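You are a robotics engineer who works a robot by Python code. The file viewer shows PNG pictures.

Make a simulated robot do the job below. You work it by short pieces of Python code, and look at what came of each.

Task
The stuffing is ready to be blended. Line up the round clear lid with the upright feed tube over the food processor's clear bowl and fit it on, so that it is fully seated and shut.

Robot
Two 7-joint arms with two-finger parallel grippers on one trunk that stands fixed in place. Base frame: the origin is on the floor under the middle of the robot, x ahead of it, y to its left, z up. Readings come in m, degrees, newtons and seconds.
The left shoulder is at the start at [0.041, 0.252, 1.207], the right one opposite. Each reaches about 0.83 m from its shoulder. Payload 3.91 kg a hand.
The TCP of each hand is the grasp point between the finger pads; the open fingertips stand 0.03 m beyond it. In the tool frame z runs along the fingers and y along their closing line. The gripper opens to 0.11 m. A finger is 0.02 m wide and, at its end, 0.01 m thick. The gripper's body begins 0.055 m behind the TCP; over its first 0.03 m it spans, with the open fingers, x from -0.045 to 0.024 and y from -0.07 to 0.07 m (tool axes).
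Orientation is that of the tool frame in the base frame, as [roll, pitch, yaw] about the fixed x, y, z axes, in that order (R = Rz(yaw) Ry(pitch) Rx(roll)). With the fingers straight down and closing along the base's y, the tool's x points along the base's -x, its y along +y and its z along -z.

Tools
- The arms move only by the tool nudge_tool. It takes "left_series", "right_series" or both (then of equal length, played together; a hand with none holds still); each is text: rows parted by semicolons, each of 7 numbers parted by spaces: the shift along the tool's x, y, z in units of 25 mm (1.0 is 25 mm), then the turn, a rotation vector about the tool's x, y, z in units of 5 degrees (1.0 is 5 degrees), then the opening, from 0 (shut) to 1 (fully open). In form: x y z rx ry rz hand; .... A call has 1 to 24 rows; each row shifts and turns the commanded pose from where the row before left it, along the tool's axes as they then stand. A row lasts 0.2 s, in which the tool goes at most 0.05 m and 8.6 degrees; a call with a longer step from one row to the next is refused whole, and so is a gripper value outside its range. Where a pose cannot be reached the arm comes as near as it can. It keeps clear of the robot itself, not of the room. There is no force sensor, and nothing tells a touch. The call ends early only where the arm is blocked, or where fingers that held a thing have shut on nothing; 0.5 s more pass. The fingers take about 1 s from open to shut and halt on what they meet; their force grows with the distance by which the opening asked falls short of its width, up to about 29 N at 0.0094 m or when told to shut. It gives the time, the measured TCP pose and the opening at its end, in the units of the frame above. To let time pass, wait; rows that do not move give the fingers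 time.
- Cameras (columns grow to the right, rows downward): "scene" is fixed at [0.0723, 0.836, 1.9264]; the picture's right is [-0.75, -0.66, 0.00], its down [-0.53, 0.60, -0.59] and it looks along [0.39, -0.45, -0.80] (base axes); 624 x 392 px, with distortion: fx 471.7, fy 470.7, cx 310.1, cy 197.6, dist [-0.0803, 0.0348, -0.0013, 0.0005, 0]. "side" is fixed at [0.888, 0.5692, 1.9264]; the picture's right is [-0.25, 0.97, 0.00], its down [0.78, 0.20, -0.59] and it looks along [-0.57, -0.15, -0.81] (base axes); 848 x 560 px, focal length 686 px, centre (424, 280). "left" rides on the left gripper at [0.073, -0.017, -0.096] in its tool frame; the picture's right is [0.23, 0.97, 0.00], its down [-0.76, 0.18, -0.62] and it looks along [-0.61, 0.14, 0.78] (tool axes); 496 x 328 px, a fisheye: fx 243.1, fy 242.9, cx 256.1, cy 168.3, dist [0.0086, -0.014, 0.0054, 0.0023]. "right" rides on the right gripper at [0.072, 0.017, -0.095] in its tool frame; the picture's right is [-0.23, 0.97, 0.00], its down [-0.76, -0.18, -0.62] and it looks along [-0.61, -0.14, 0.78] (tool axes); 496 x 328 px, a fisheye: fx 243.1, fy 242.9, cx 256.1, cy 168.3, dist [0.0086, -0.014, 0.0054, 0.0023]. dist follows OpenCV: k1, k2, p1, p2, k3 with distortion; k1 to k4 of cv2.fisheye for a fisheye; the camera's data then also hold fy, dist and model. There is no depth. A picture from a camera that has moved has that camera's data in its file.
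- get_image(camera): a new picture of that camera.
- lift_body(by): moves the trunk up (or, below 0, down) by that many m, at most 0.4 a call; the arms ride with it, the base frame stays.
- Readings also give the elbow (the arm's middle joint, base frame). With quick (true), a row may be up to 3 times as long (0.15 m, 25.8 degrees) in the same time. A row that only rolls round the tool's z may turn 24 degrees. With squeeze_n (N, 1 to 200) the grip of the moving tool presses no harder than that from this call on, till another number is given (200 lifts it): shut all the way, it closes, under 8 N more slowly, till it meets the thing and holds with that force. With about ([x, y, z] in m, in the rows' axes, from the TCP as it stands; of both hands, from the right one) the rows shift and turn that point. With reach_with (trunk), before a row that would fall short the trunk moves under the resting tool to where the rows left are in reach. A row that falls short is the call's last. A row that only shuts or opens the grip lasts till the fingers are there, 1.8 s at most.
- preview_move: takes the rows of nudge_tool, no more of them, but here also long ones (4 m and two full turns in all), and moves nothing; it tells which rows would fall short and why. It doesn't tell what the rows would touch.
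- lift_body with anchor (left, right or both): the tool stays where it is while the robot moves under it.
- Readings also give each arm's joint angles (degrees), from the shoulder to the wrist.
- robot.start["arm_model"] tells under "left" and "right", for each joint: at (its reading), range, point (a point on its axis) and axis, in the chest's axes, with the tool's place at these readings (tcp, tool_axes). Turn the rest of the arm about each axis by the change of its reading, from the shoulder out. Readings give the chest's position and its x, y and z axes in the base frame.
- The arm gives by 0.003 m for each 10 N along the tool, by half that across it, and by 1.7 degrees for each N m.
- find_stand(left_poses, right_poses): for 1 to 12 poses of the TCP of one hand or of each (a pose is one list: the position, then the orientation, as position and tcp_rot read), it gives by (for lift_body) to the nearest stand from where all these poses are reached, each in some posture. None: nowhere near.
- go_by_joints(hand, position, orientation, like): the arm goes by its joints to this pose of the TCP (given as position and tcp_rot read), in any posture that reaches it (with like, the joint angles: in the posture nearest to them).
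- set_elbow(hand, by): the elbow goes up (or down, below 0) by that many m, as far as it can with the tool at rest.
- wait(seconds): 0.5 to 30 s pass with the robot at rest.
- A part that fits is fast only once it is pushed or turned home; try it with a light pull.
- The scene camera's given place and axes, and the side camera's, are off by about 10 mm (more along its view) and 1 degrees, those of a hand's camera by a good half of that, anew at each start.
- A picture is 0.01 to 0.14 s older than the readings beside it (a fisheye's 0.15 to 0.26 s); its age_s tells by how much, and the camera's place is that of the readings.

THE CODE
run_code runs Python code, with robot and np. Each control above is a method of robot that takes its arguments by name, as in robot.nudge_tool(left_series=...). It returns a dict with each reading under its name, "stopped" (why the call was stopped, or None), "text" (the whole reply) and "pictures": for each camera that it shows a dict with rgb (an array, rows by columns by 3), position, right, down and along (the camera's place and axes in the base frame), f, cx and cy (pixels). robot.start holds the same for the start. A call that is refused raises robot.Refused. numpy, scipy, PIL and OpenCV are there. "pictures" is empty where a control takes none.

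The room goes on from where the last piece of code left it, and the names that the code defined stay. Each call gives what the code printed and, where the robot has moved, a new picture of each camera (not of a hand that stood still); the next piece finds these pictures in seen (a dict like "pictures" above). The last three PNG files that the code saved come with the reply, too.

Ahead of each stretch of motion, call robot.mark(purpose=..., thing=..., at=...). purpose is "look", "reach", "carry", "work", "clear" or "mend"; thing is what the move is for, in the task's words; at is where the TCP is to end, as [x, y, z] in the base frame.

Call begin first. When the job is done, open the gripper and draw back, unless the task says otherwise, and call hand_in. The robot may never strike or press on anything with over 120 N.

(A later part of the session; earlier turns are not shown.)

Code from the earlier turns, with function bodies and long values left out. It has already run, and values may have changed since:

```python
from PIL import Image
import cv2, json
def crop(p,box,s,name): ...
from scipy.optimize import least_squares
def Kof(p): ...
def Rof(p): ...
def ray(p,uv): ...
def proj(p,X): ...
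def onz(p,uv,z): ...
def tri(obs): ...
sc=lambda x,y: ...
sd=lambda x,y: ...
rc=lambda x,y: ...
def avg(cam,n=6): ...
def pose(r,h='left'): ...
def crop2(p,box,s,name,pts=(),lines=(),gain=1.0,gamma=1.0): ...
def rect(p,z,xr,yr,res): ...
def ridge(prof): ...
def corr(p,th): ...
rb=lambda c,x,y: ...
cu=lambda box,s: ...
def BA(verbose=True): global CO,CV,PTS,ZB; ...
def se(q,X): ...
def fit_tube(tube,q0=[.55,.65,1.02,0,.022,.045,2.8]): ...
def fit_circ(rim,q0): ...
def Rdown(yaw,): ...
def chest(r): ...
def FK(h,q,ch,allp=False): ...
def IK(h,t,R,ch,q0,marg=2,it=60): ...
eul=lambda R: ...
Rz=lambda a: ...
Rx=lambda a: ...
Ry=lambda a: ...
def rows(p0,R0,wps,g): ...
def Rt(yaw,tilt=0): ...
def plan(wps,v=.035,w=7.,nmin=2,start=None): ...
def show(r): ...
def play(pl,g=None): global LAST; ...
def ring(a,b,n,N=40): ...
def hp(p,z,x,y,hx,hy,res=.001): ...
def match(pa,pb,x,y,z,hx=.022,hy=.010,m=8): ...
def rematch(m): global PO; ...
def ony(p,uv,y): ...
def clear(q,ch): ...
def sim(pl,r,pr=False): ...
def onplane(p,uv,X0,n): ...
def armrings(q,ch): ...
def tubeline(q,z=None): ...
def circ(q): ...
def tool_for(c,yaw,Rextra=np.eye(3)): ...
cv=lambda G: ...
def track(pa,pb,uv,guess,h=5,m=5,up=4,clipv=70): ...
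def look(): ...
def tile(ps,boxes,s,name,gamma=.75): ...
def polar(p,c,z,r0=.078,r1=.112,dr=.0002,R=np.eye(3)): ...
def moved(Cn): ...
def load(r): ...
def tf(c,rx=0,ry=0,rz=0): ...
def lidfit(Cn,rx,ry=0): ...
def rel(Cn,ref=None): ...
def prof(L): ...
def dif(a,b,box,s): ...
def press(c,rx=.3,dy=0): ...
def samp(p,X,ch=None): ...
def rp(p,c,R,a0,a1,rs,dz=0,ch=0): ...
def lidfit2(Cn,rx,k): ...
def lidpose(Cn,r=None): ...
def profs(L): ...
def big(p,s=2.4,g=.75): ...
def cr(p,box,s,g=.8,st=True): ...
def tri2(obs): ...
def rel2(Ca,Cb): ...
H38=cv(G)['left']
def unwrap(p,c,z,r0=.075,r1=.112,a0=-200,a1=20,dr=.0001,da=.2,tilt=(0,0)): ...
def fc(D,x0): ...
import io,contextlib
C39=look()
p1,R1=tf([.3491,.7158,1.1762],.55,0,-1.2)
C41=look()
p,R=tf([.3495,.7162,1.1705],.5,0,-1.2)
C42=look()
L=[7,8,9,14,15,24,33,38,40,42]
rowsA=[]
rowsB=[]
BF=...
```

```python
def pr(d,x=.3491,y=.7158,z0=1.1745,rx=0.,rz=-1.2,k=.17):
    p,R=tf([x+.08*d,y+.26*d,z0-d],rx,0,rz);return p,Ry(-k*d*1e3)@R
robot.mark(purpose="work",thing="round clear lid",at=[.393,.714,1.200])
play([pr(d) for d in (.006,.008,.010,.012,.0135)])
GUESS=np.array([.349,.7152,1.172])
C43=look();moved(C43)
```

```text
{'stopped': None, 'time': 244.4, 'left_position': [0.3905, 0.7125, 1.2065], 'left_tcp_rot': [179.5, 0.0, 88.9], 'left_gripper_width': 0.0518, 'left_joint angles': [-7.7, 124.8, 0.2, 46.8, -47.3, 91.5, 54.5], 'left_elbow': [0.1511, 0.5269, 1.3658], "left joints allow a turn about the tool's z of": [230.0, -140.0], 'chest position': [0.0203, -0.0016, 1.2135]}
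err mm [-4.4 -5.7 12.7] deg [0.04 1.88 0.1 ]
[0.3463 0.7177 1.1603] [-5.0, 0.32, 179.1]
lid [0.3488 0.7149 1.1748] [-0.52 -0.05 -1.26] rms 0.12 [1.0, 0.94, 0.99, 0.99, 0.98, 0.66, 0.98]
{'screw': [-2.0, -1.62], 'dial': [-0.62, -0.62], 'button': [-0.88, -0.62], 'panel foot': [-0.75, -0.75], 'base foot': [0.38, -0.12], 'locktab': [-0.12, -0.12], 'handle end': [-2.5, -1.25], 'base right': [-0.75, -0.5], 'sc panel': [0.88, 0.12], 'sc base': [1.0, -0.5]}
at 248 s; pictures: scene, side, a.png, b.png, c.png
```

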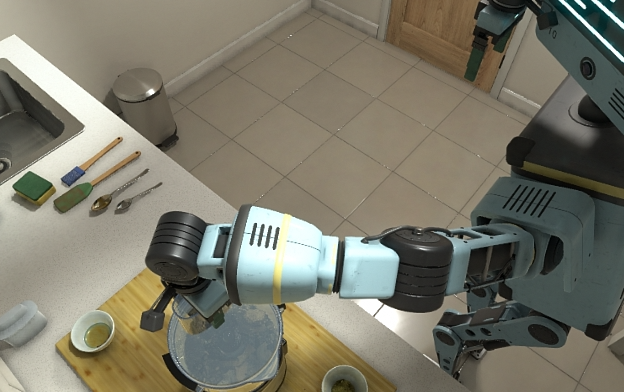

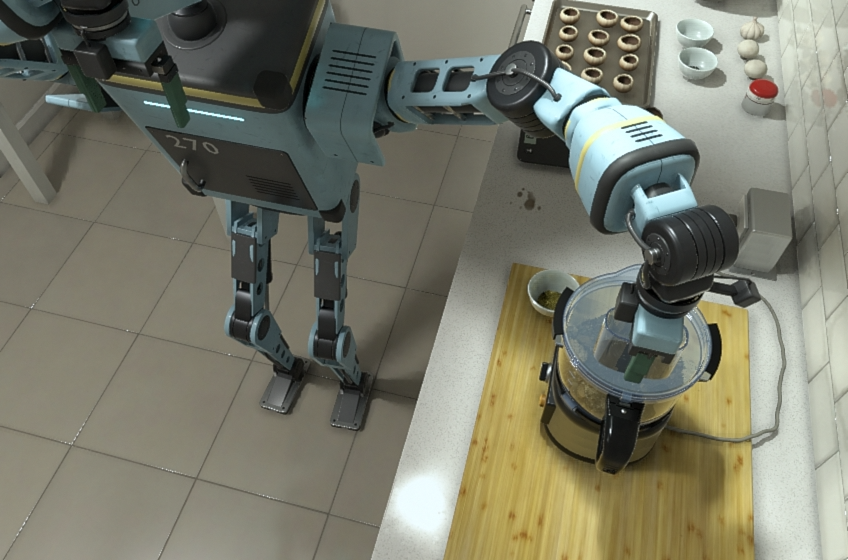

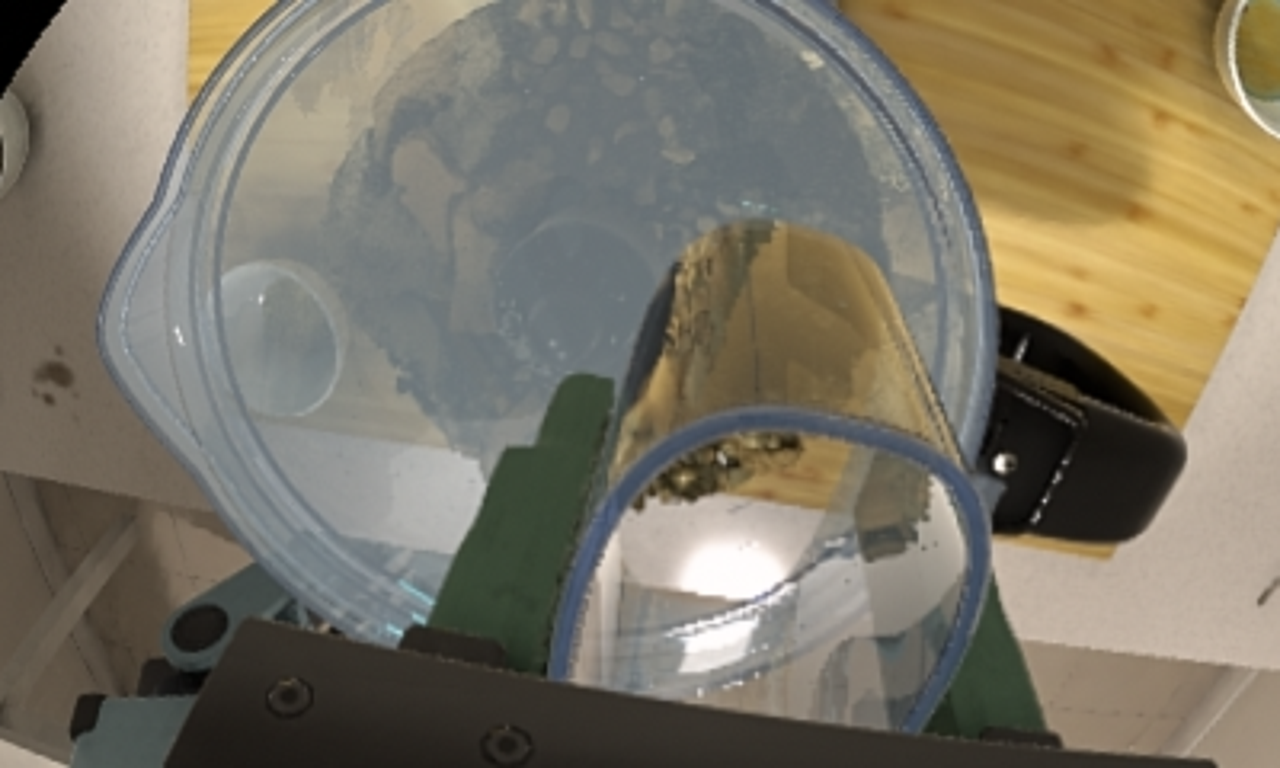

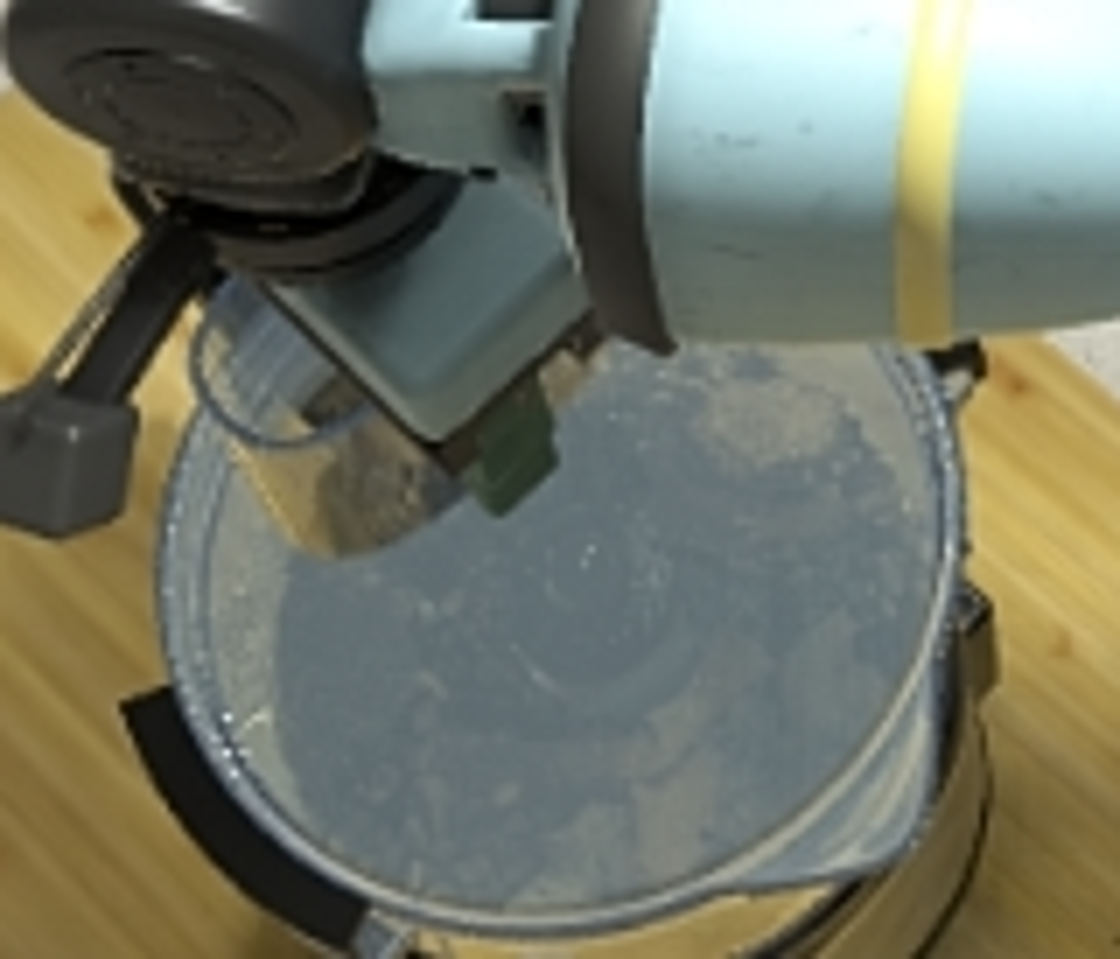

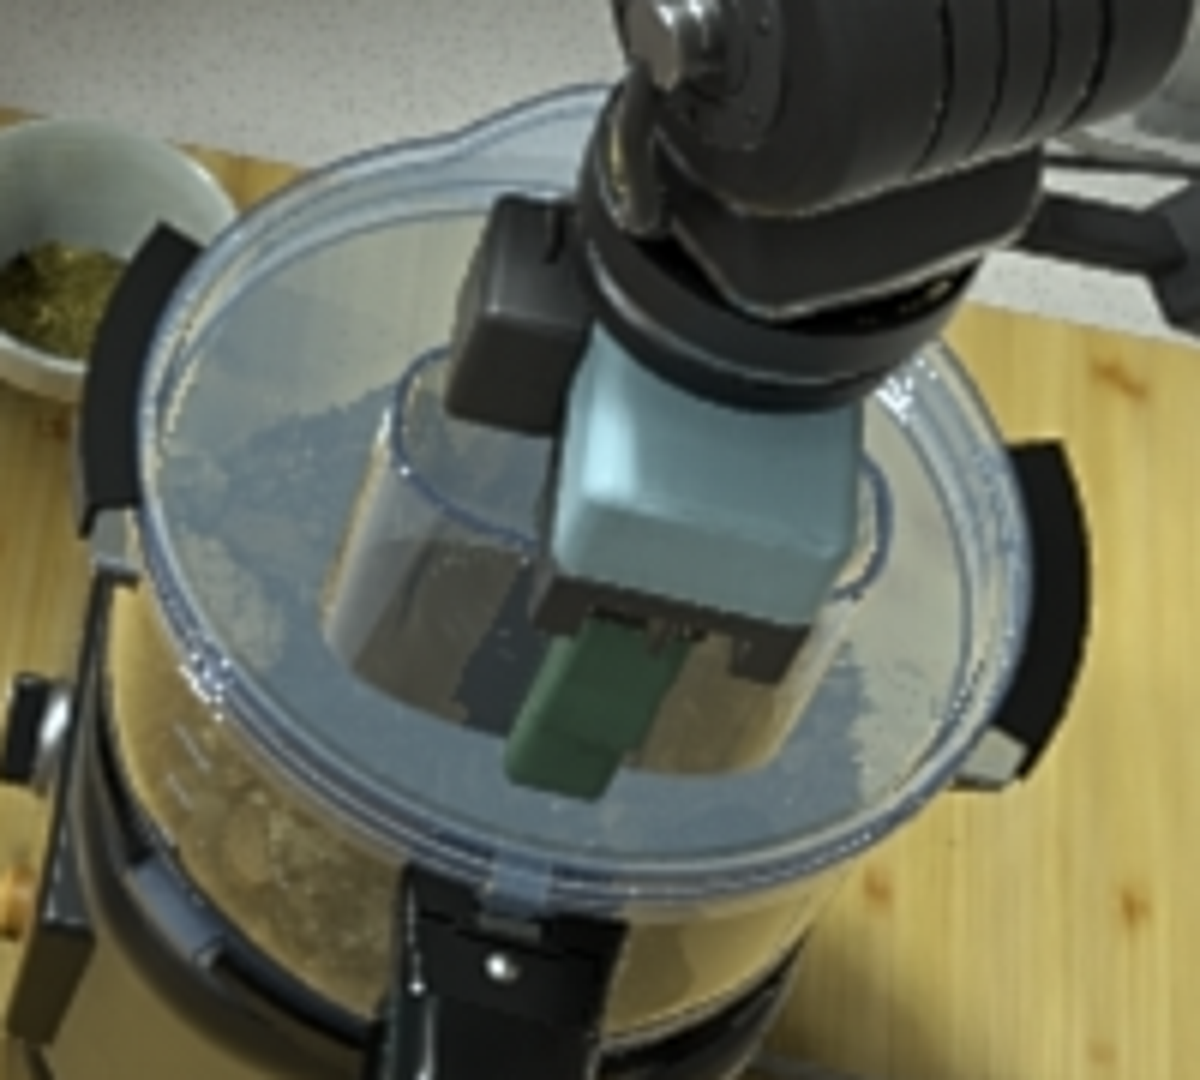

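```python
from scipy.ndimage import gaussian_filter
def ringfit(p,c,z,r,arcs,tilt=(0,0),w=.0022,sig=5,sign=1,it=3,name=None):
    c=np.array(c,float)
    for k in range(it):
        u=unwrap(p,c,z,r-.008,r+.008,-180,180,.0001,.5,tilt).astype(float);g=u[...,0]*.6+u[...,1]*.4
        d=sign*gaussian_filter(g,(sig,2),order=(2,0))
        rr=np.arange(r-.008,r+.008,.0001)[:len(d)];a=np.arange(-180,180,.5)
        m=np.abs(rr-r)<(w if k==0 else .0012);j=d[m].argmax(0);rad=rr[m][j]
        ok=np.zeros(len(a),bool)
        for lo,hi in arcs: ok|=(a>=lo)&(a<=hi)
        A=np.c_[np.cos(np.radians(a)),np.sin(np.radians(a)),np.ones(len(a))][ok]
        o=least_squares(lambda v:(A@v-rad[ok])*1e3,[0,0,r],loss='soft_l1',f_scale=.1);c=c+o.x[:2];r0=r;r=o.x[2]
    im=np.clip((u-70)*2,0,255).astype(np.uint8)
    for i in np.where(ok)[0][::3]: im[int(round((rad[i]-rr[0])/.0001)),i]=(255,0,0)
    return c,r,np.median(np.abs(o.fun)),im
ims=[]
for nm,p,c0,aL,aS,aB in [('38',H38,(.3495,.7143),[(-150,-120),(-68,-60),(-48,-45),(-38,-18),(12,28)],[(-180,-165),(-150,-104),(-73,-60),(-30,-18),(12,18)],[(-180,-165),(-150,-104),(-73,-60),(-28,-12),(8,15)]),
                      ('39',C39['left'],(.3495,.7143),[(18,62),(118,150),(-150,-125)],[(15,60),(112,180),(-180,-125)],[(15,62),(108,180),(-180,-125)])]:
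    for lab,z,r,ar,t in [('lid edge',1.1712,.0945,aL,(-1.3,0)),('skirt',1.1615,.0885,aS,(-1.3,0)),('ring',1.1547,.0875,aB,(0,0))]:
        c,r,e,im=ringfit(p,c0,z,r,ar,t);print(nm,lab,(c*1e3).round(2),round(r*1e3,2),round(e,2));ims.append(im)
        if lab=='lid edge':c0=c
Image.fromarray(cv2.resize(np.vstack([i[:160] for i in ims]),None,fx=2,fy=1.3)).save('a.png')
```

```text
38 lid edge [349.7 713.4] 94.38 0.01
38 skirt [349.41 712.97] 87.27 0.1
38 ring [349.67 712.51] 86.49 0.11
39 lid edge [351.21 714.39] 93.7 0.09
39 skirt [352.1  715.94] 86.85 0.17
39 ring [352.98 715.65] 86.69 0.2
at 248 s; pictures: a.png
```

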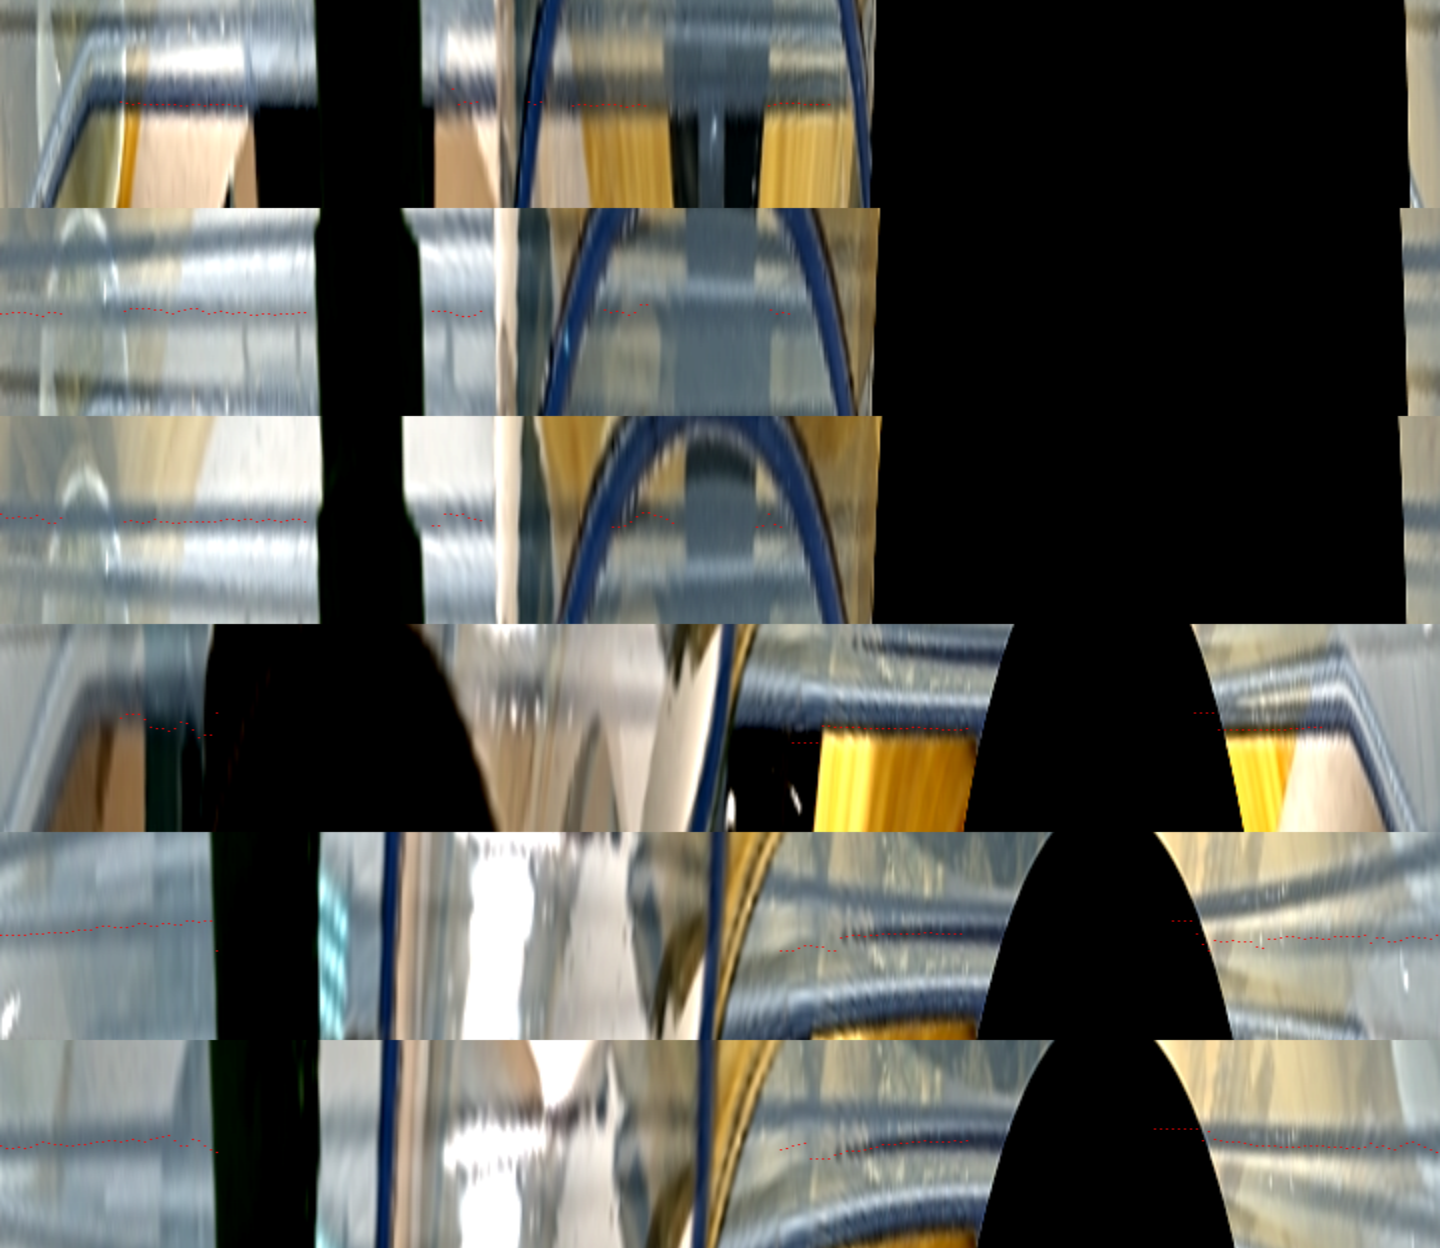

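```python
def cmdp(c,rx,ry,rz,d=0,dry=0):
    p,R=tf(c,rx,ry,rz);return p-[0,0,d],Ry(dry)@R
p,R=cmdp([.3486,.7163,1.1735],.1,-2.3,-1.0,d=.005,dry=-.7)
robot.mark(purpose="work",thing="round clear lid",at=[float(v) for v in p+[0,0,.005]])
play(plan([(p,R)],v=.002,nmin=5))
GUESS=np.array([.348,.7152,1.1735])
C44=look();moved(C44)
```

```text
{'stopped': None, 'time': 250.5, 'left_position': [0.3911, 0.7123, 1.2077], 'left_tcp_rot': [178.1, -0.3, 88.7], 'left_gripper_width': 0.0518, 'left_joint angles': [-4.1, 124.2, -1.2, 49.9, -48.3, 89.9, 55.9], 'left_elbow': [0.1384, 0.5286, 1.3678], "left joints allow a turn about the tool's z of": [230.0, -140.0], 'chest position': [0.0213, -0.0013, 1.2137]}
err mm [-0.9 -3.   4.7] deg [ 0.24  1.18 -0.3 ]
[0.3481 0.7178 1.1604] [-5.29, 1.72, 178.89]
lid [0.3484 0.7149 1.1748] [-0.09 -1.36 -1.37] rms 0.12 [0.99, 0.95, 0.99, 0.99, 0.98, 0.23, 0.98]
{'screw': [-2.0, -1.62], 'dial': [-0.62, -0.62], 'button': [-0.88, -0.62], 'panel foot': [-0.75, -0.75], 'base foot': [-1.0, -0.88], 'locktab': [-0.12, -0.12], 'handle end': [-2.12, -1.38], 'base right': [-0.88, -0.38], 'sc panel': [0.88, 0.12], 'sc base': [1.12, -0.75]}
at 251 s; pictures: scene, side, a.png, b.png, c.png
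```

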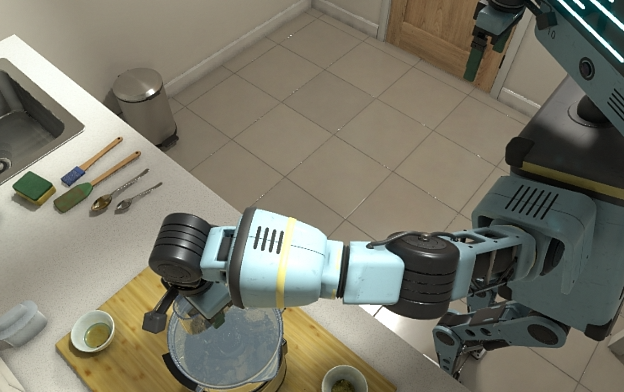

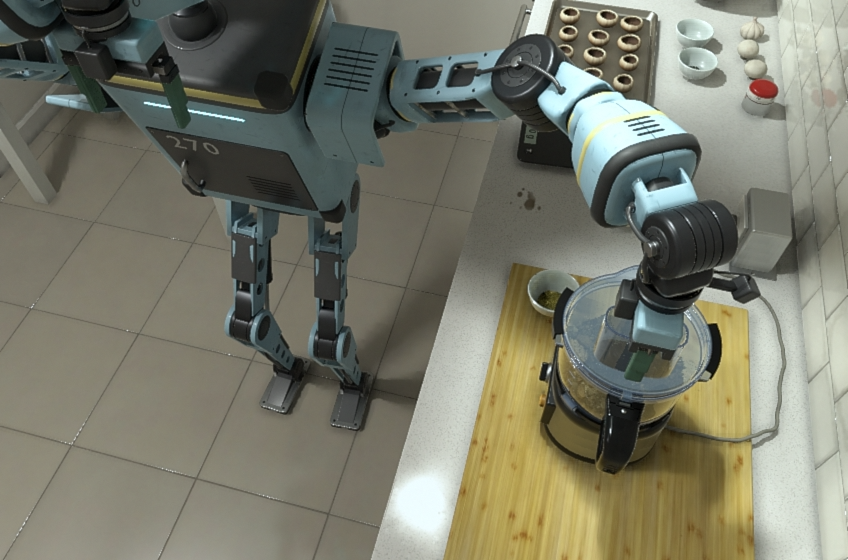

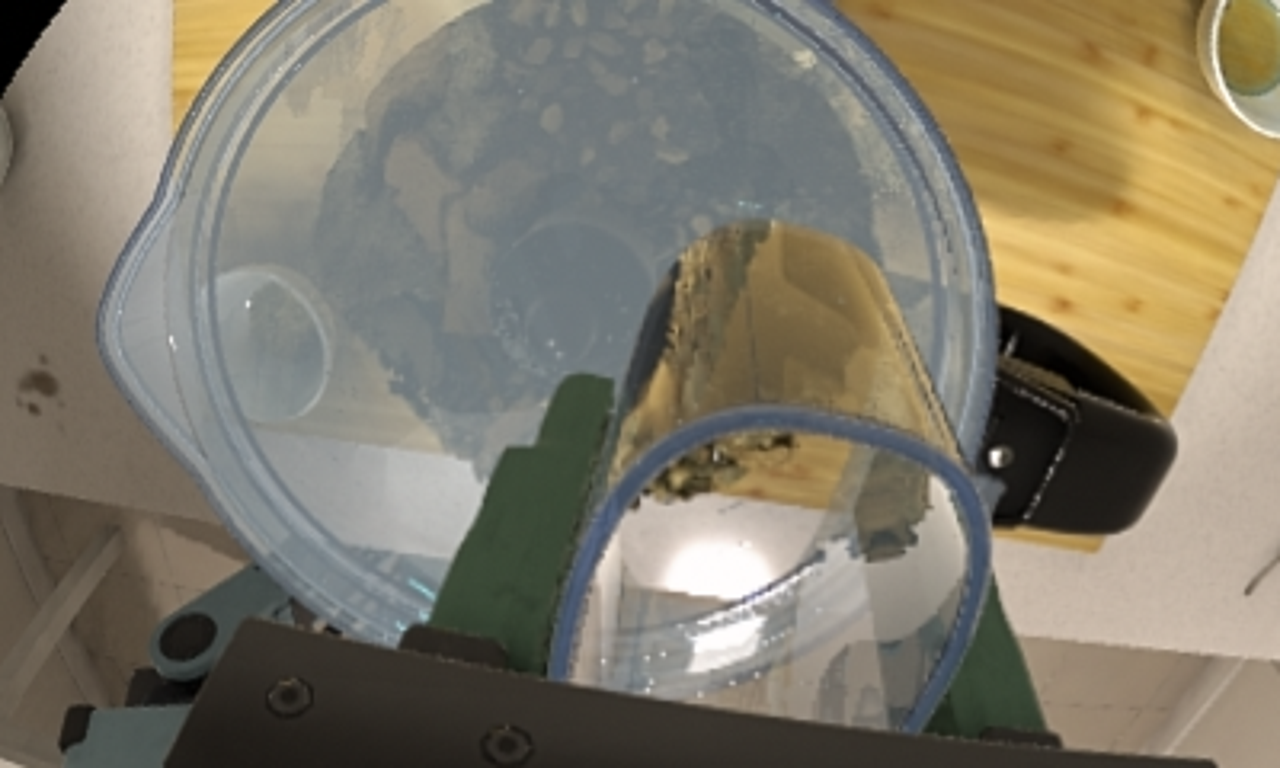

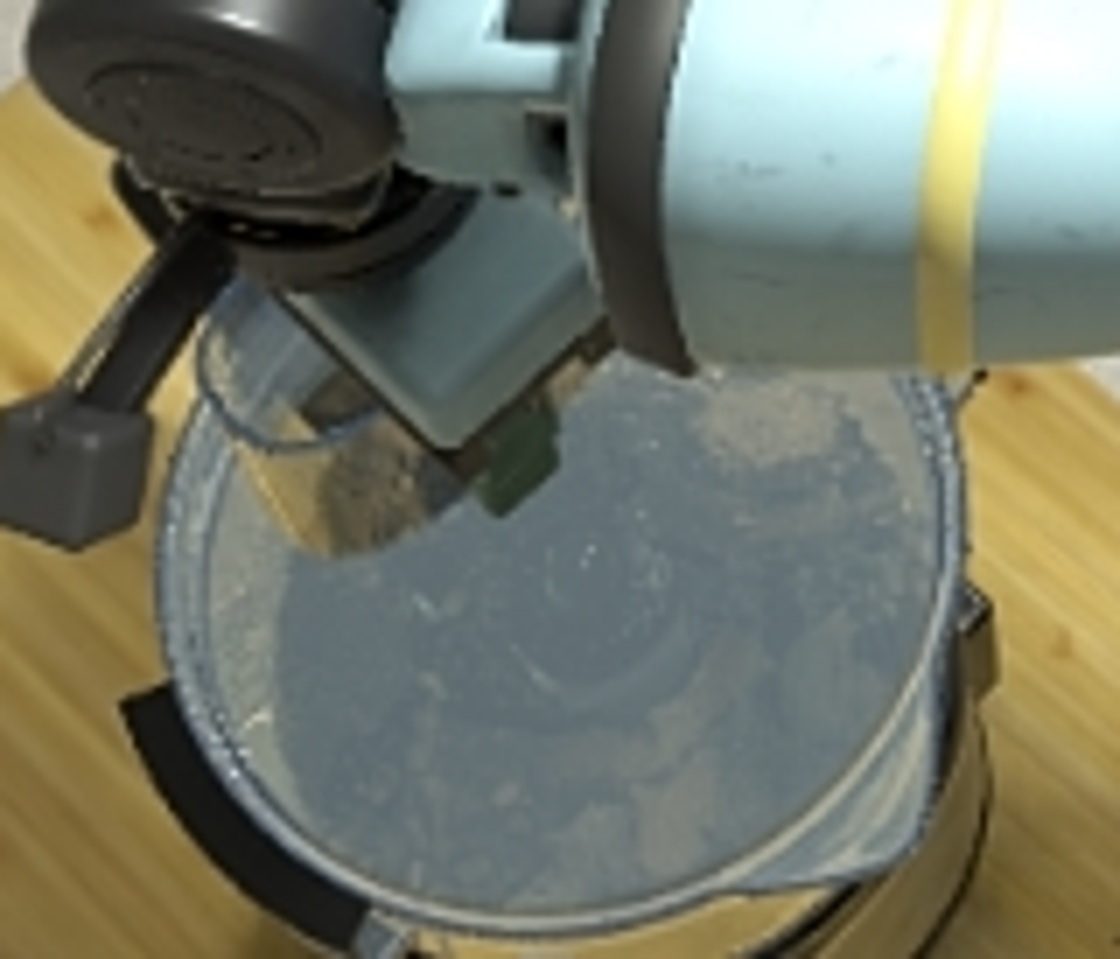

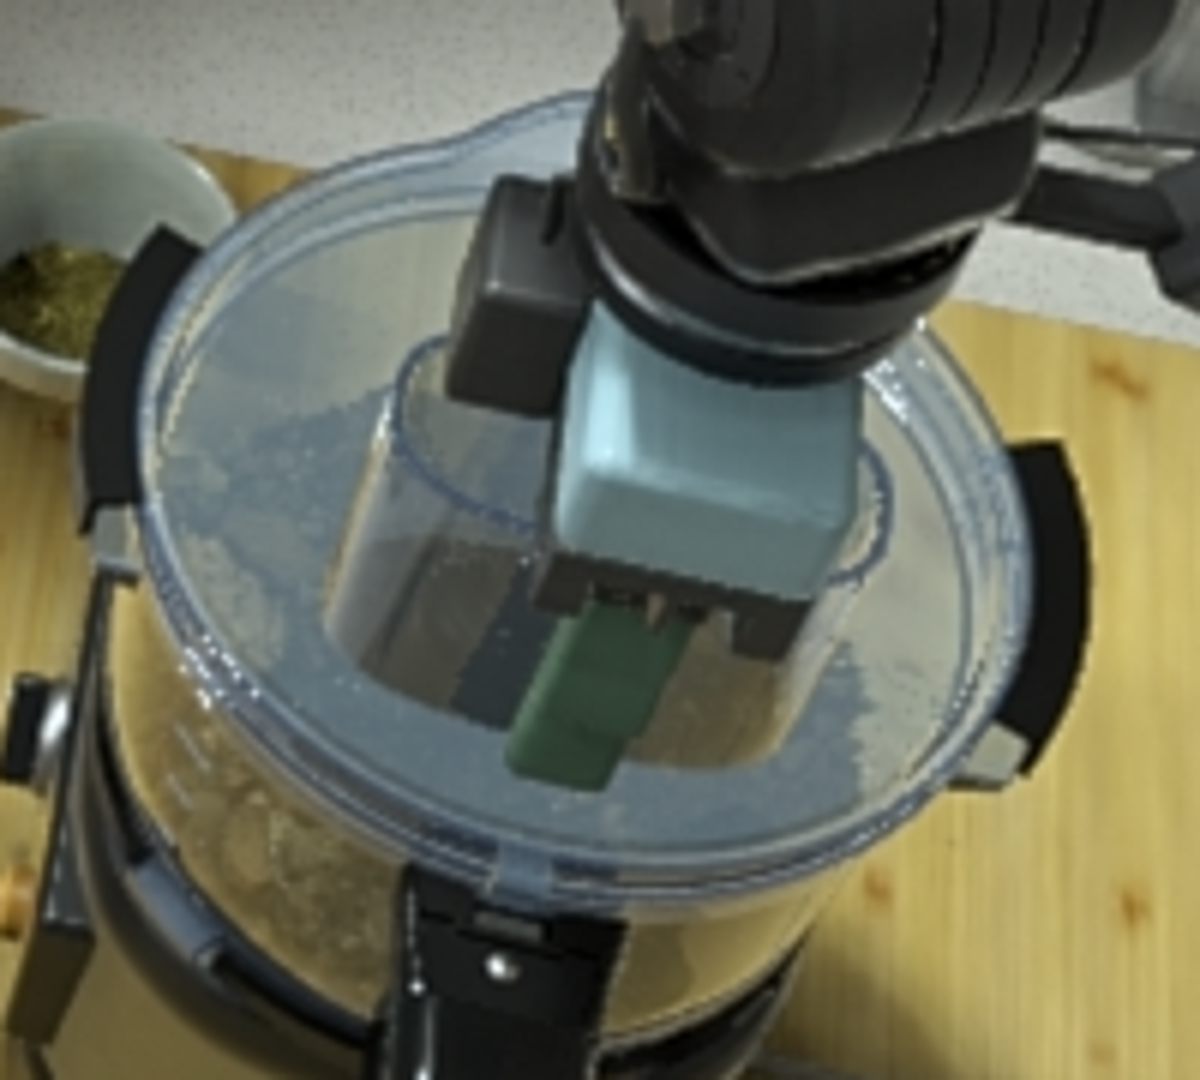

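```python
pl=[cmdp([.3489,.7159,1.1745],.1,-2.3,-.9,d=.004,dry=-.6),cmdp([.3493,.7155,1.1748],.1,-2.4,-.8,d=.0025,dry=-.4),cmdp([.3497,.7152,1.1748],.15,-2.4,-.7,d=.001,dry=-.2),cmdp([.3498,.7151,1.1748],.2,-2.4,-.7,d=.0,dry=-.1)]
play(pl)
GUESS=np.array([.349,.715,1.1745])
C45=look();moved(C45)
def bowl(Ci): print({n:(track(C42[c],Ci[c],np.array(u),np.array(u),h=h,m=4,up=10,clipv=255)[0]-u).round(1).tolist() for n,(c,u,h) in BF.items() if c=='side'})
bowl(C44);bowl(C45)
```

```text
{'stopped': None, 'time': 252.0, 'left_position': [0.3911, 0.7124, 1.208], 'left_tcp_rot': [177.8, -0.4, 88.8], 'left_gripper_width': 0.0518, 'left_joint angles': [-3.9, 124.2, -1.3, 50.0, -48.2, 89.8, 56.0], 'left_elbow': [0.1385, 0.5299, 1.3676], "left joints allow a turn about the tool's z of": [230.0, -140.0], 'chest position': [0.0211, -0.0012, 1.2137]}
err mm [-2.  -1.8 -1.4] deg [ 0.24  0.38 -0.5 ]
[0.3483 0.7179 1.1605] [-5.39, 2.02, 178.99]
lid [0.3488 0.7149 1.1747] [-0.1  -1.84 -1.05] rms 0.09 [0.99, 0.95, 0.99, 0.98, 0.98, 0.0, 0.98]
{'screw': [-1.5, -1.12], 'dial': [-0.62, -0.62], 'button': [-0.88, -0.62], 'panel foot': [-0.75, -0.62], 'base foot': [-1.0, -0.88], 'locktab': [0.0, 0.5], 'handle end': [-1.25, -1.0], 'base right': [-0.75, -0.5], 'sc panel': [0.75, 0.12], 'sc base': [1.0, -0.5]}
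{'ledge-': [-0.1, -0.2], 'ledge+': [0.0, 0.0], 'screw': [-0.1, 0.0], 'hcornR': [-0.2, 0.0], 'hcornL': [-0.1, -0.2]}
{'ledge-': [-0.1, 0.4], 'ledge+': [0.1, 0.0], 'screw': [0.3, 0.3], 'hcornR': [0.4, 0.2], 'hcornL': [0.2, 0.2]}
at 254 s; pictures: scene, side, a.png, b.png, c.png
```

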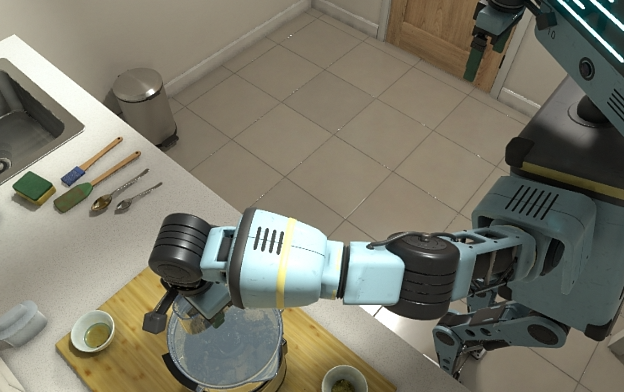

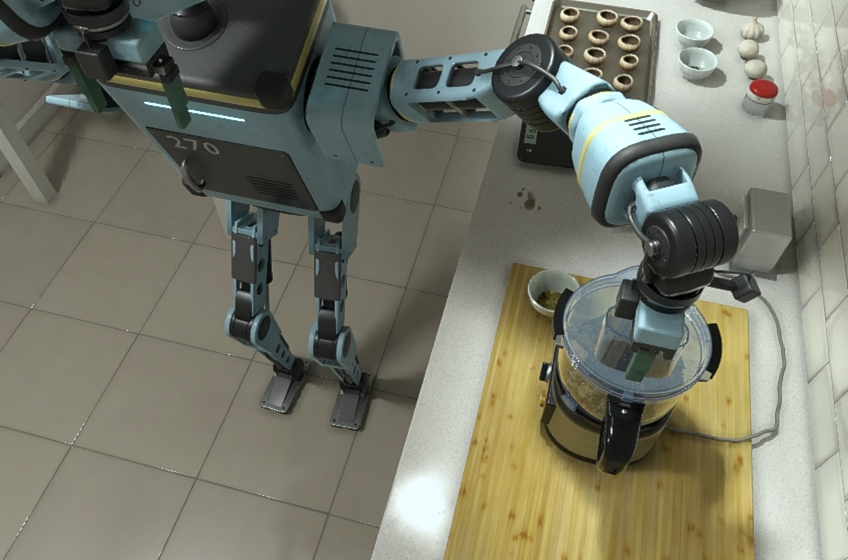

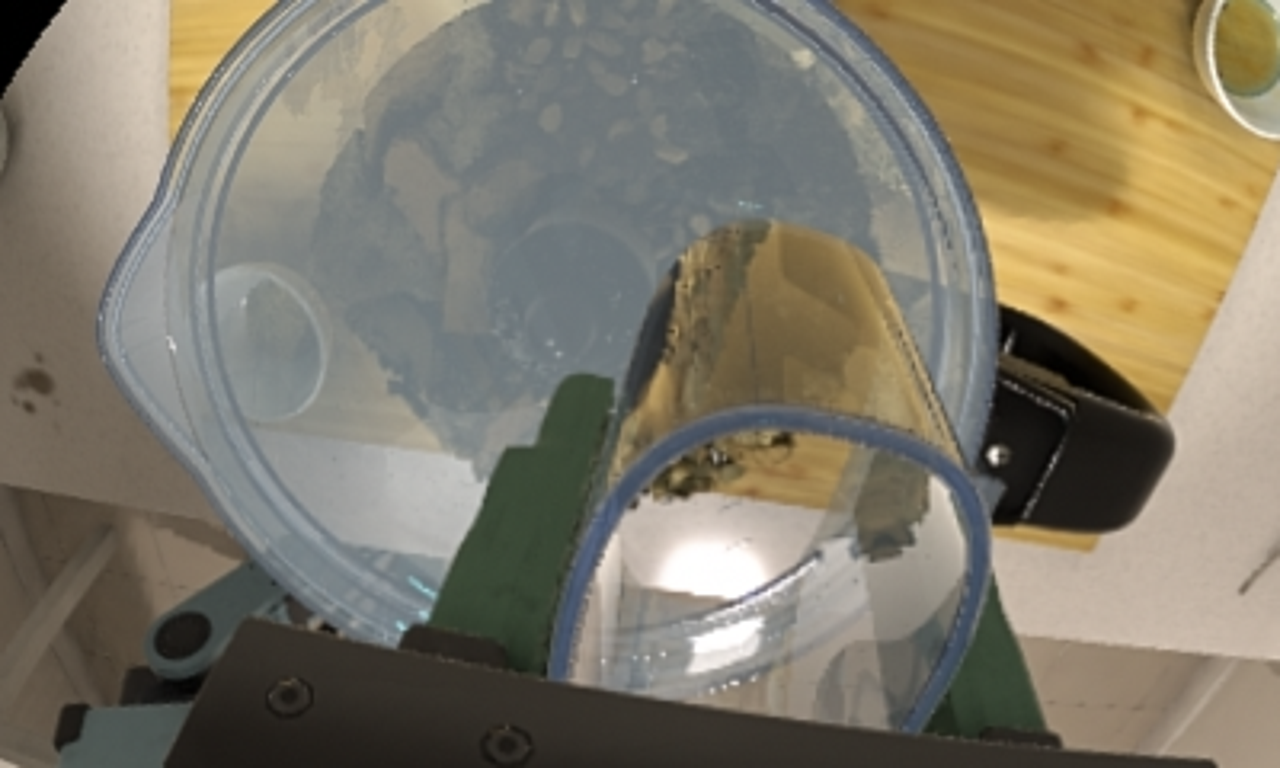

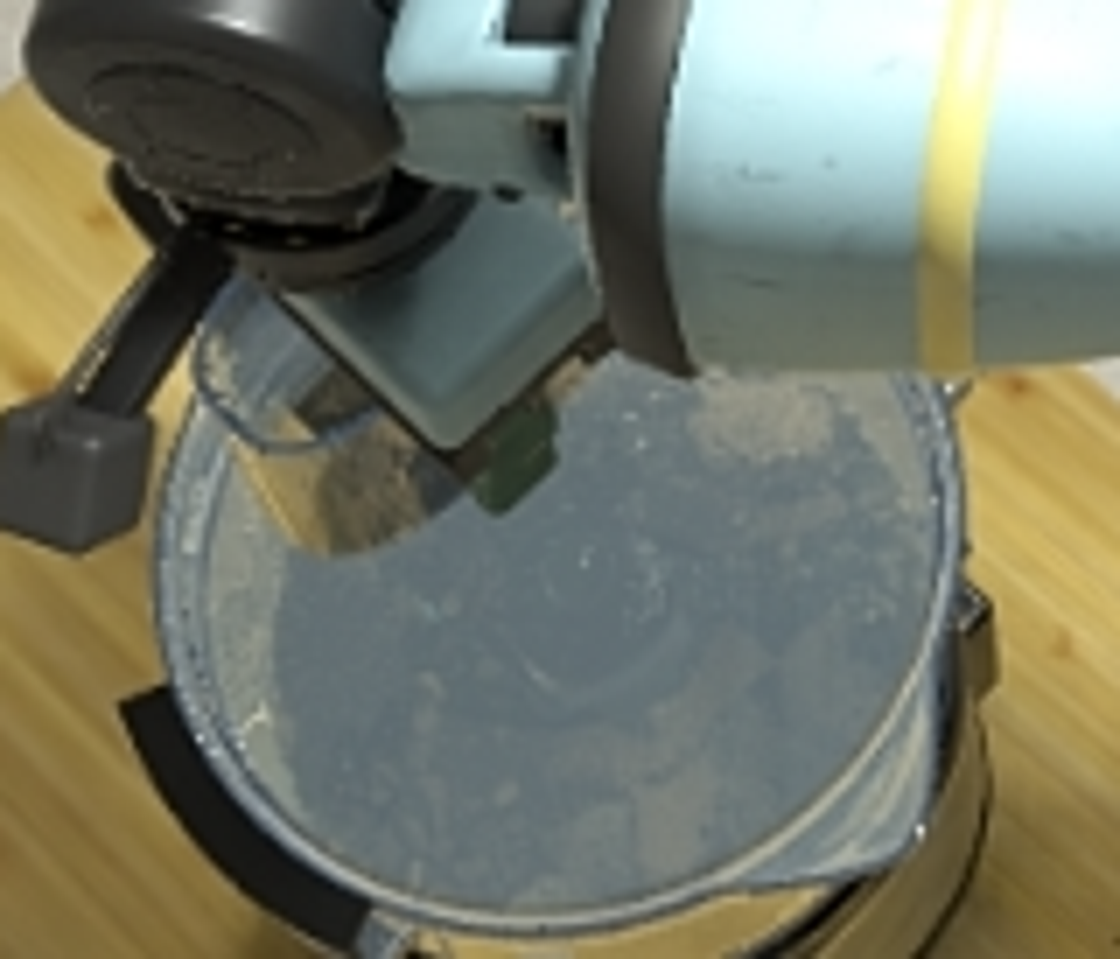

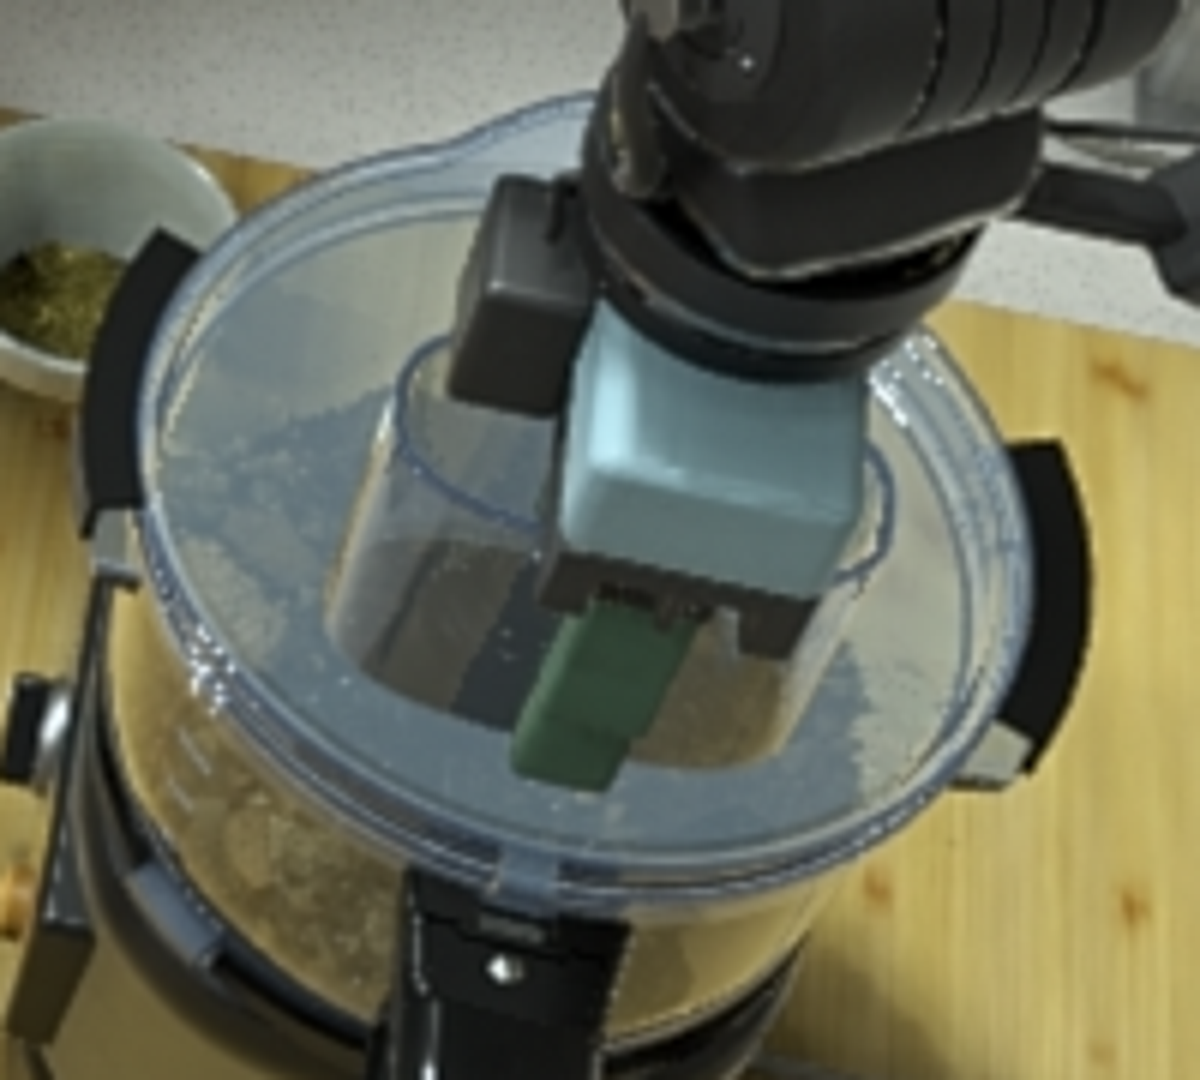

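```python
pl=[cmdp([.3503,.7151,1.1754],.2,-2.6,-.7),cmdp([.3509,.7151,1.1756],.2,-2.6,-.7),cmdp([.3514,.7152,1.1752],.2,-2.6,-.7)]
play(pl)
GUESS=np.array([.350,.715,1.1745])
C46=look();bowl(C46);moved(C46)
```

```text
{'stopped': None, 'time': 254.8, 'left_position': [0.3921, 0.7147, 1.2082], 'left_tcp_rot': [177.5, 0.1, 89.3], 'left_gripper_width': 0.0518, 'left_joint angles': [-4.7, 124.3, -0.8, 48.9, -47.6, 90.2, 55.9], 'left_elbow': [0.1449, 0.527, 1.3685], "left joints allow a turn about the tool's z of": [230.0, -140.0], 'chest position': [0.0228, 0.0009, 1.2133]}
err mm [-2.5  0.4 -1.8] deg [-0.26  0.19 -0.  ]
[0.3495 0.7195 1.1604] [-4.89, 2.32, 179.5]
lid [0.3502 0.7153 1.1755] [-0.49 -1.92 -0.87] rms 0.08 [0.99, 0.94, 0.97, 0.98, 0.98, 0.0, 0.98]
{'ledge-': [0.1, 0.8], 'ledge+': [0.2, 0.0], 'screw': [0.6, 0.6], 'hcornR': [0.6, 0.4], 'hcornL': [0.7, 0.8]}
{'screw': [-1.25, -0.88], 'dial': [-0.62, -0.62], 'button': [-0.88, -0.62], 'panel foot': [-0.75, -0.75], 'base foot': [-1.0, -0.88], 'locktab': [0.25, 1.0], 'handle end': [-0.75, -1.0], 'base right': [-0.75, -0.5], 'sc panel': [0.75, 0.12], 'sc base': [1.0, -0.5]}
at 258 s; pictures: scene, side, a.png, b.png, c.png
```

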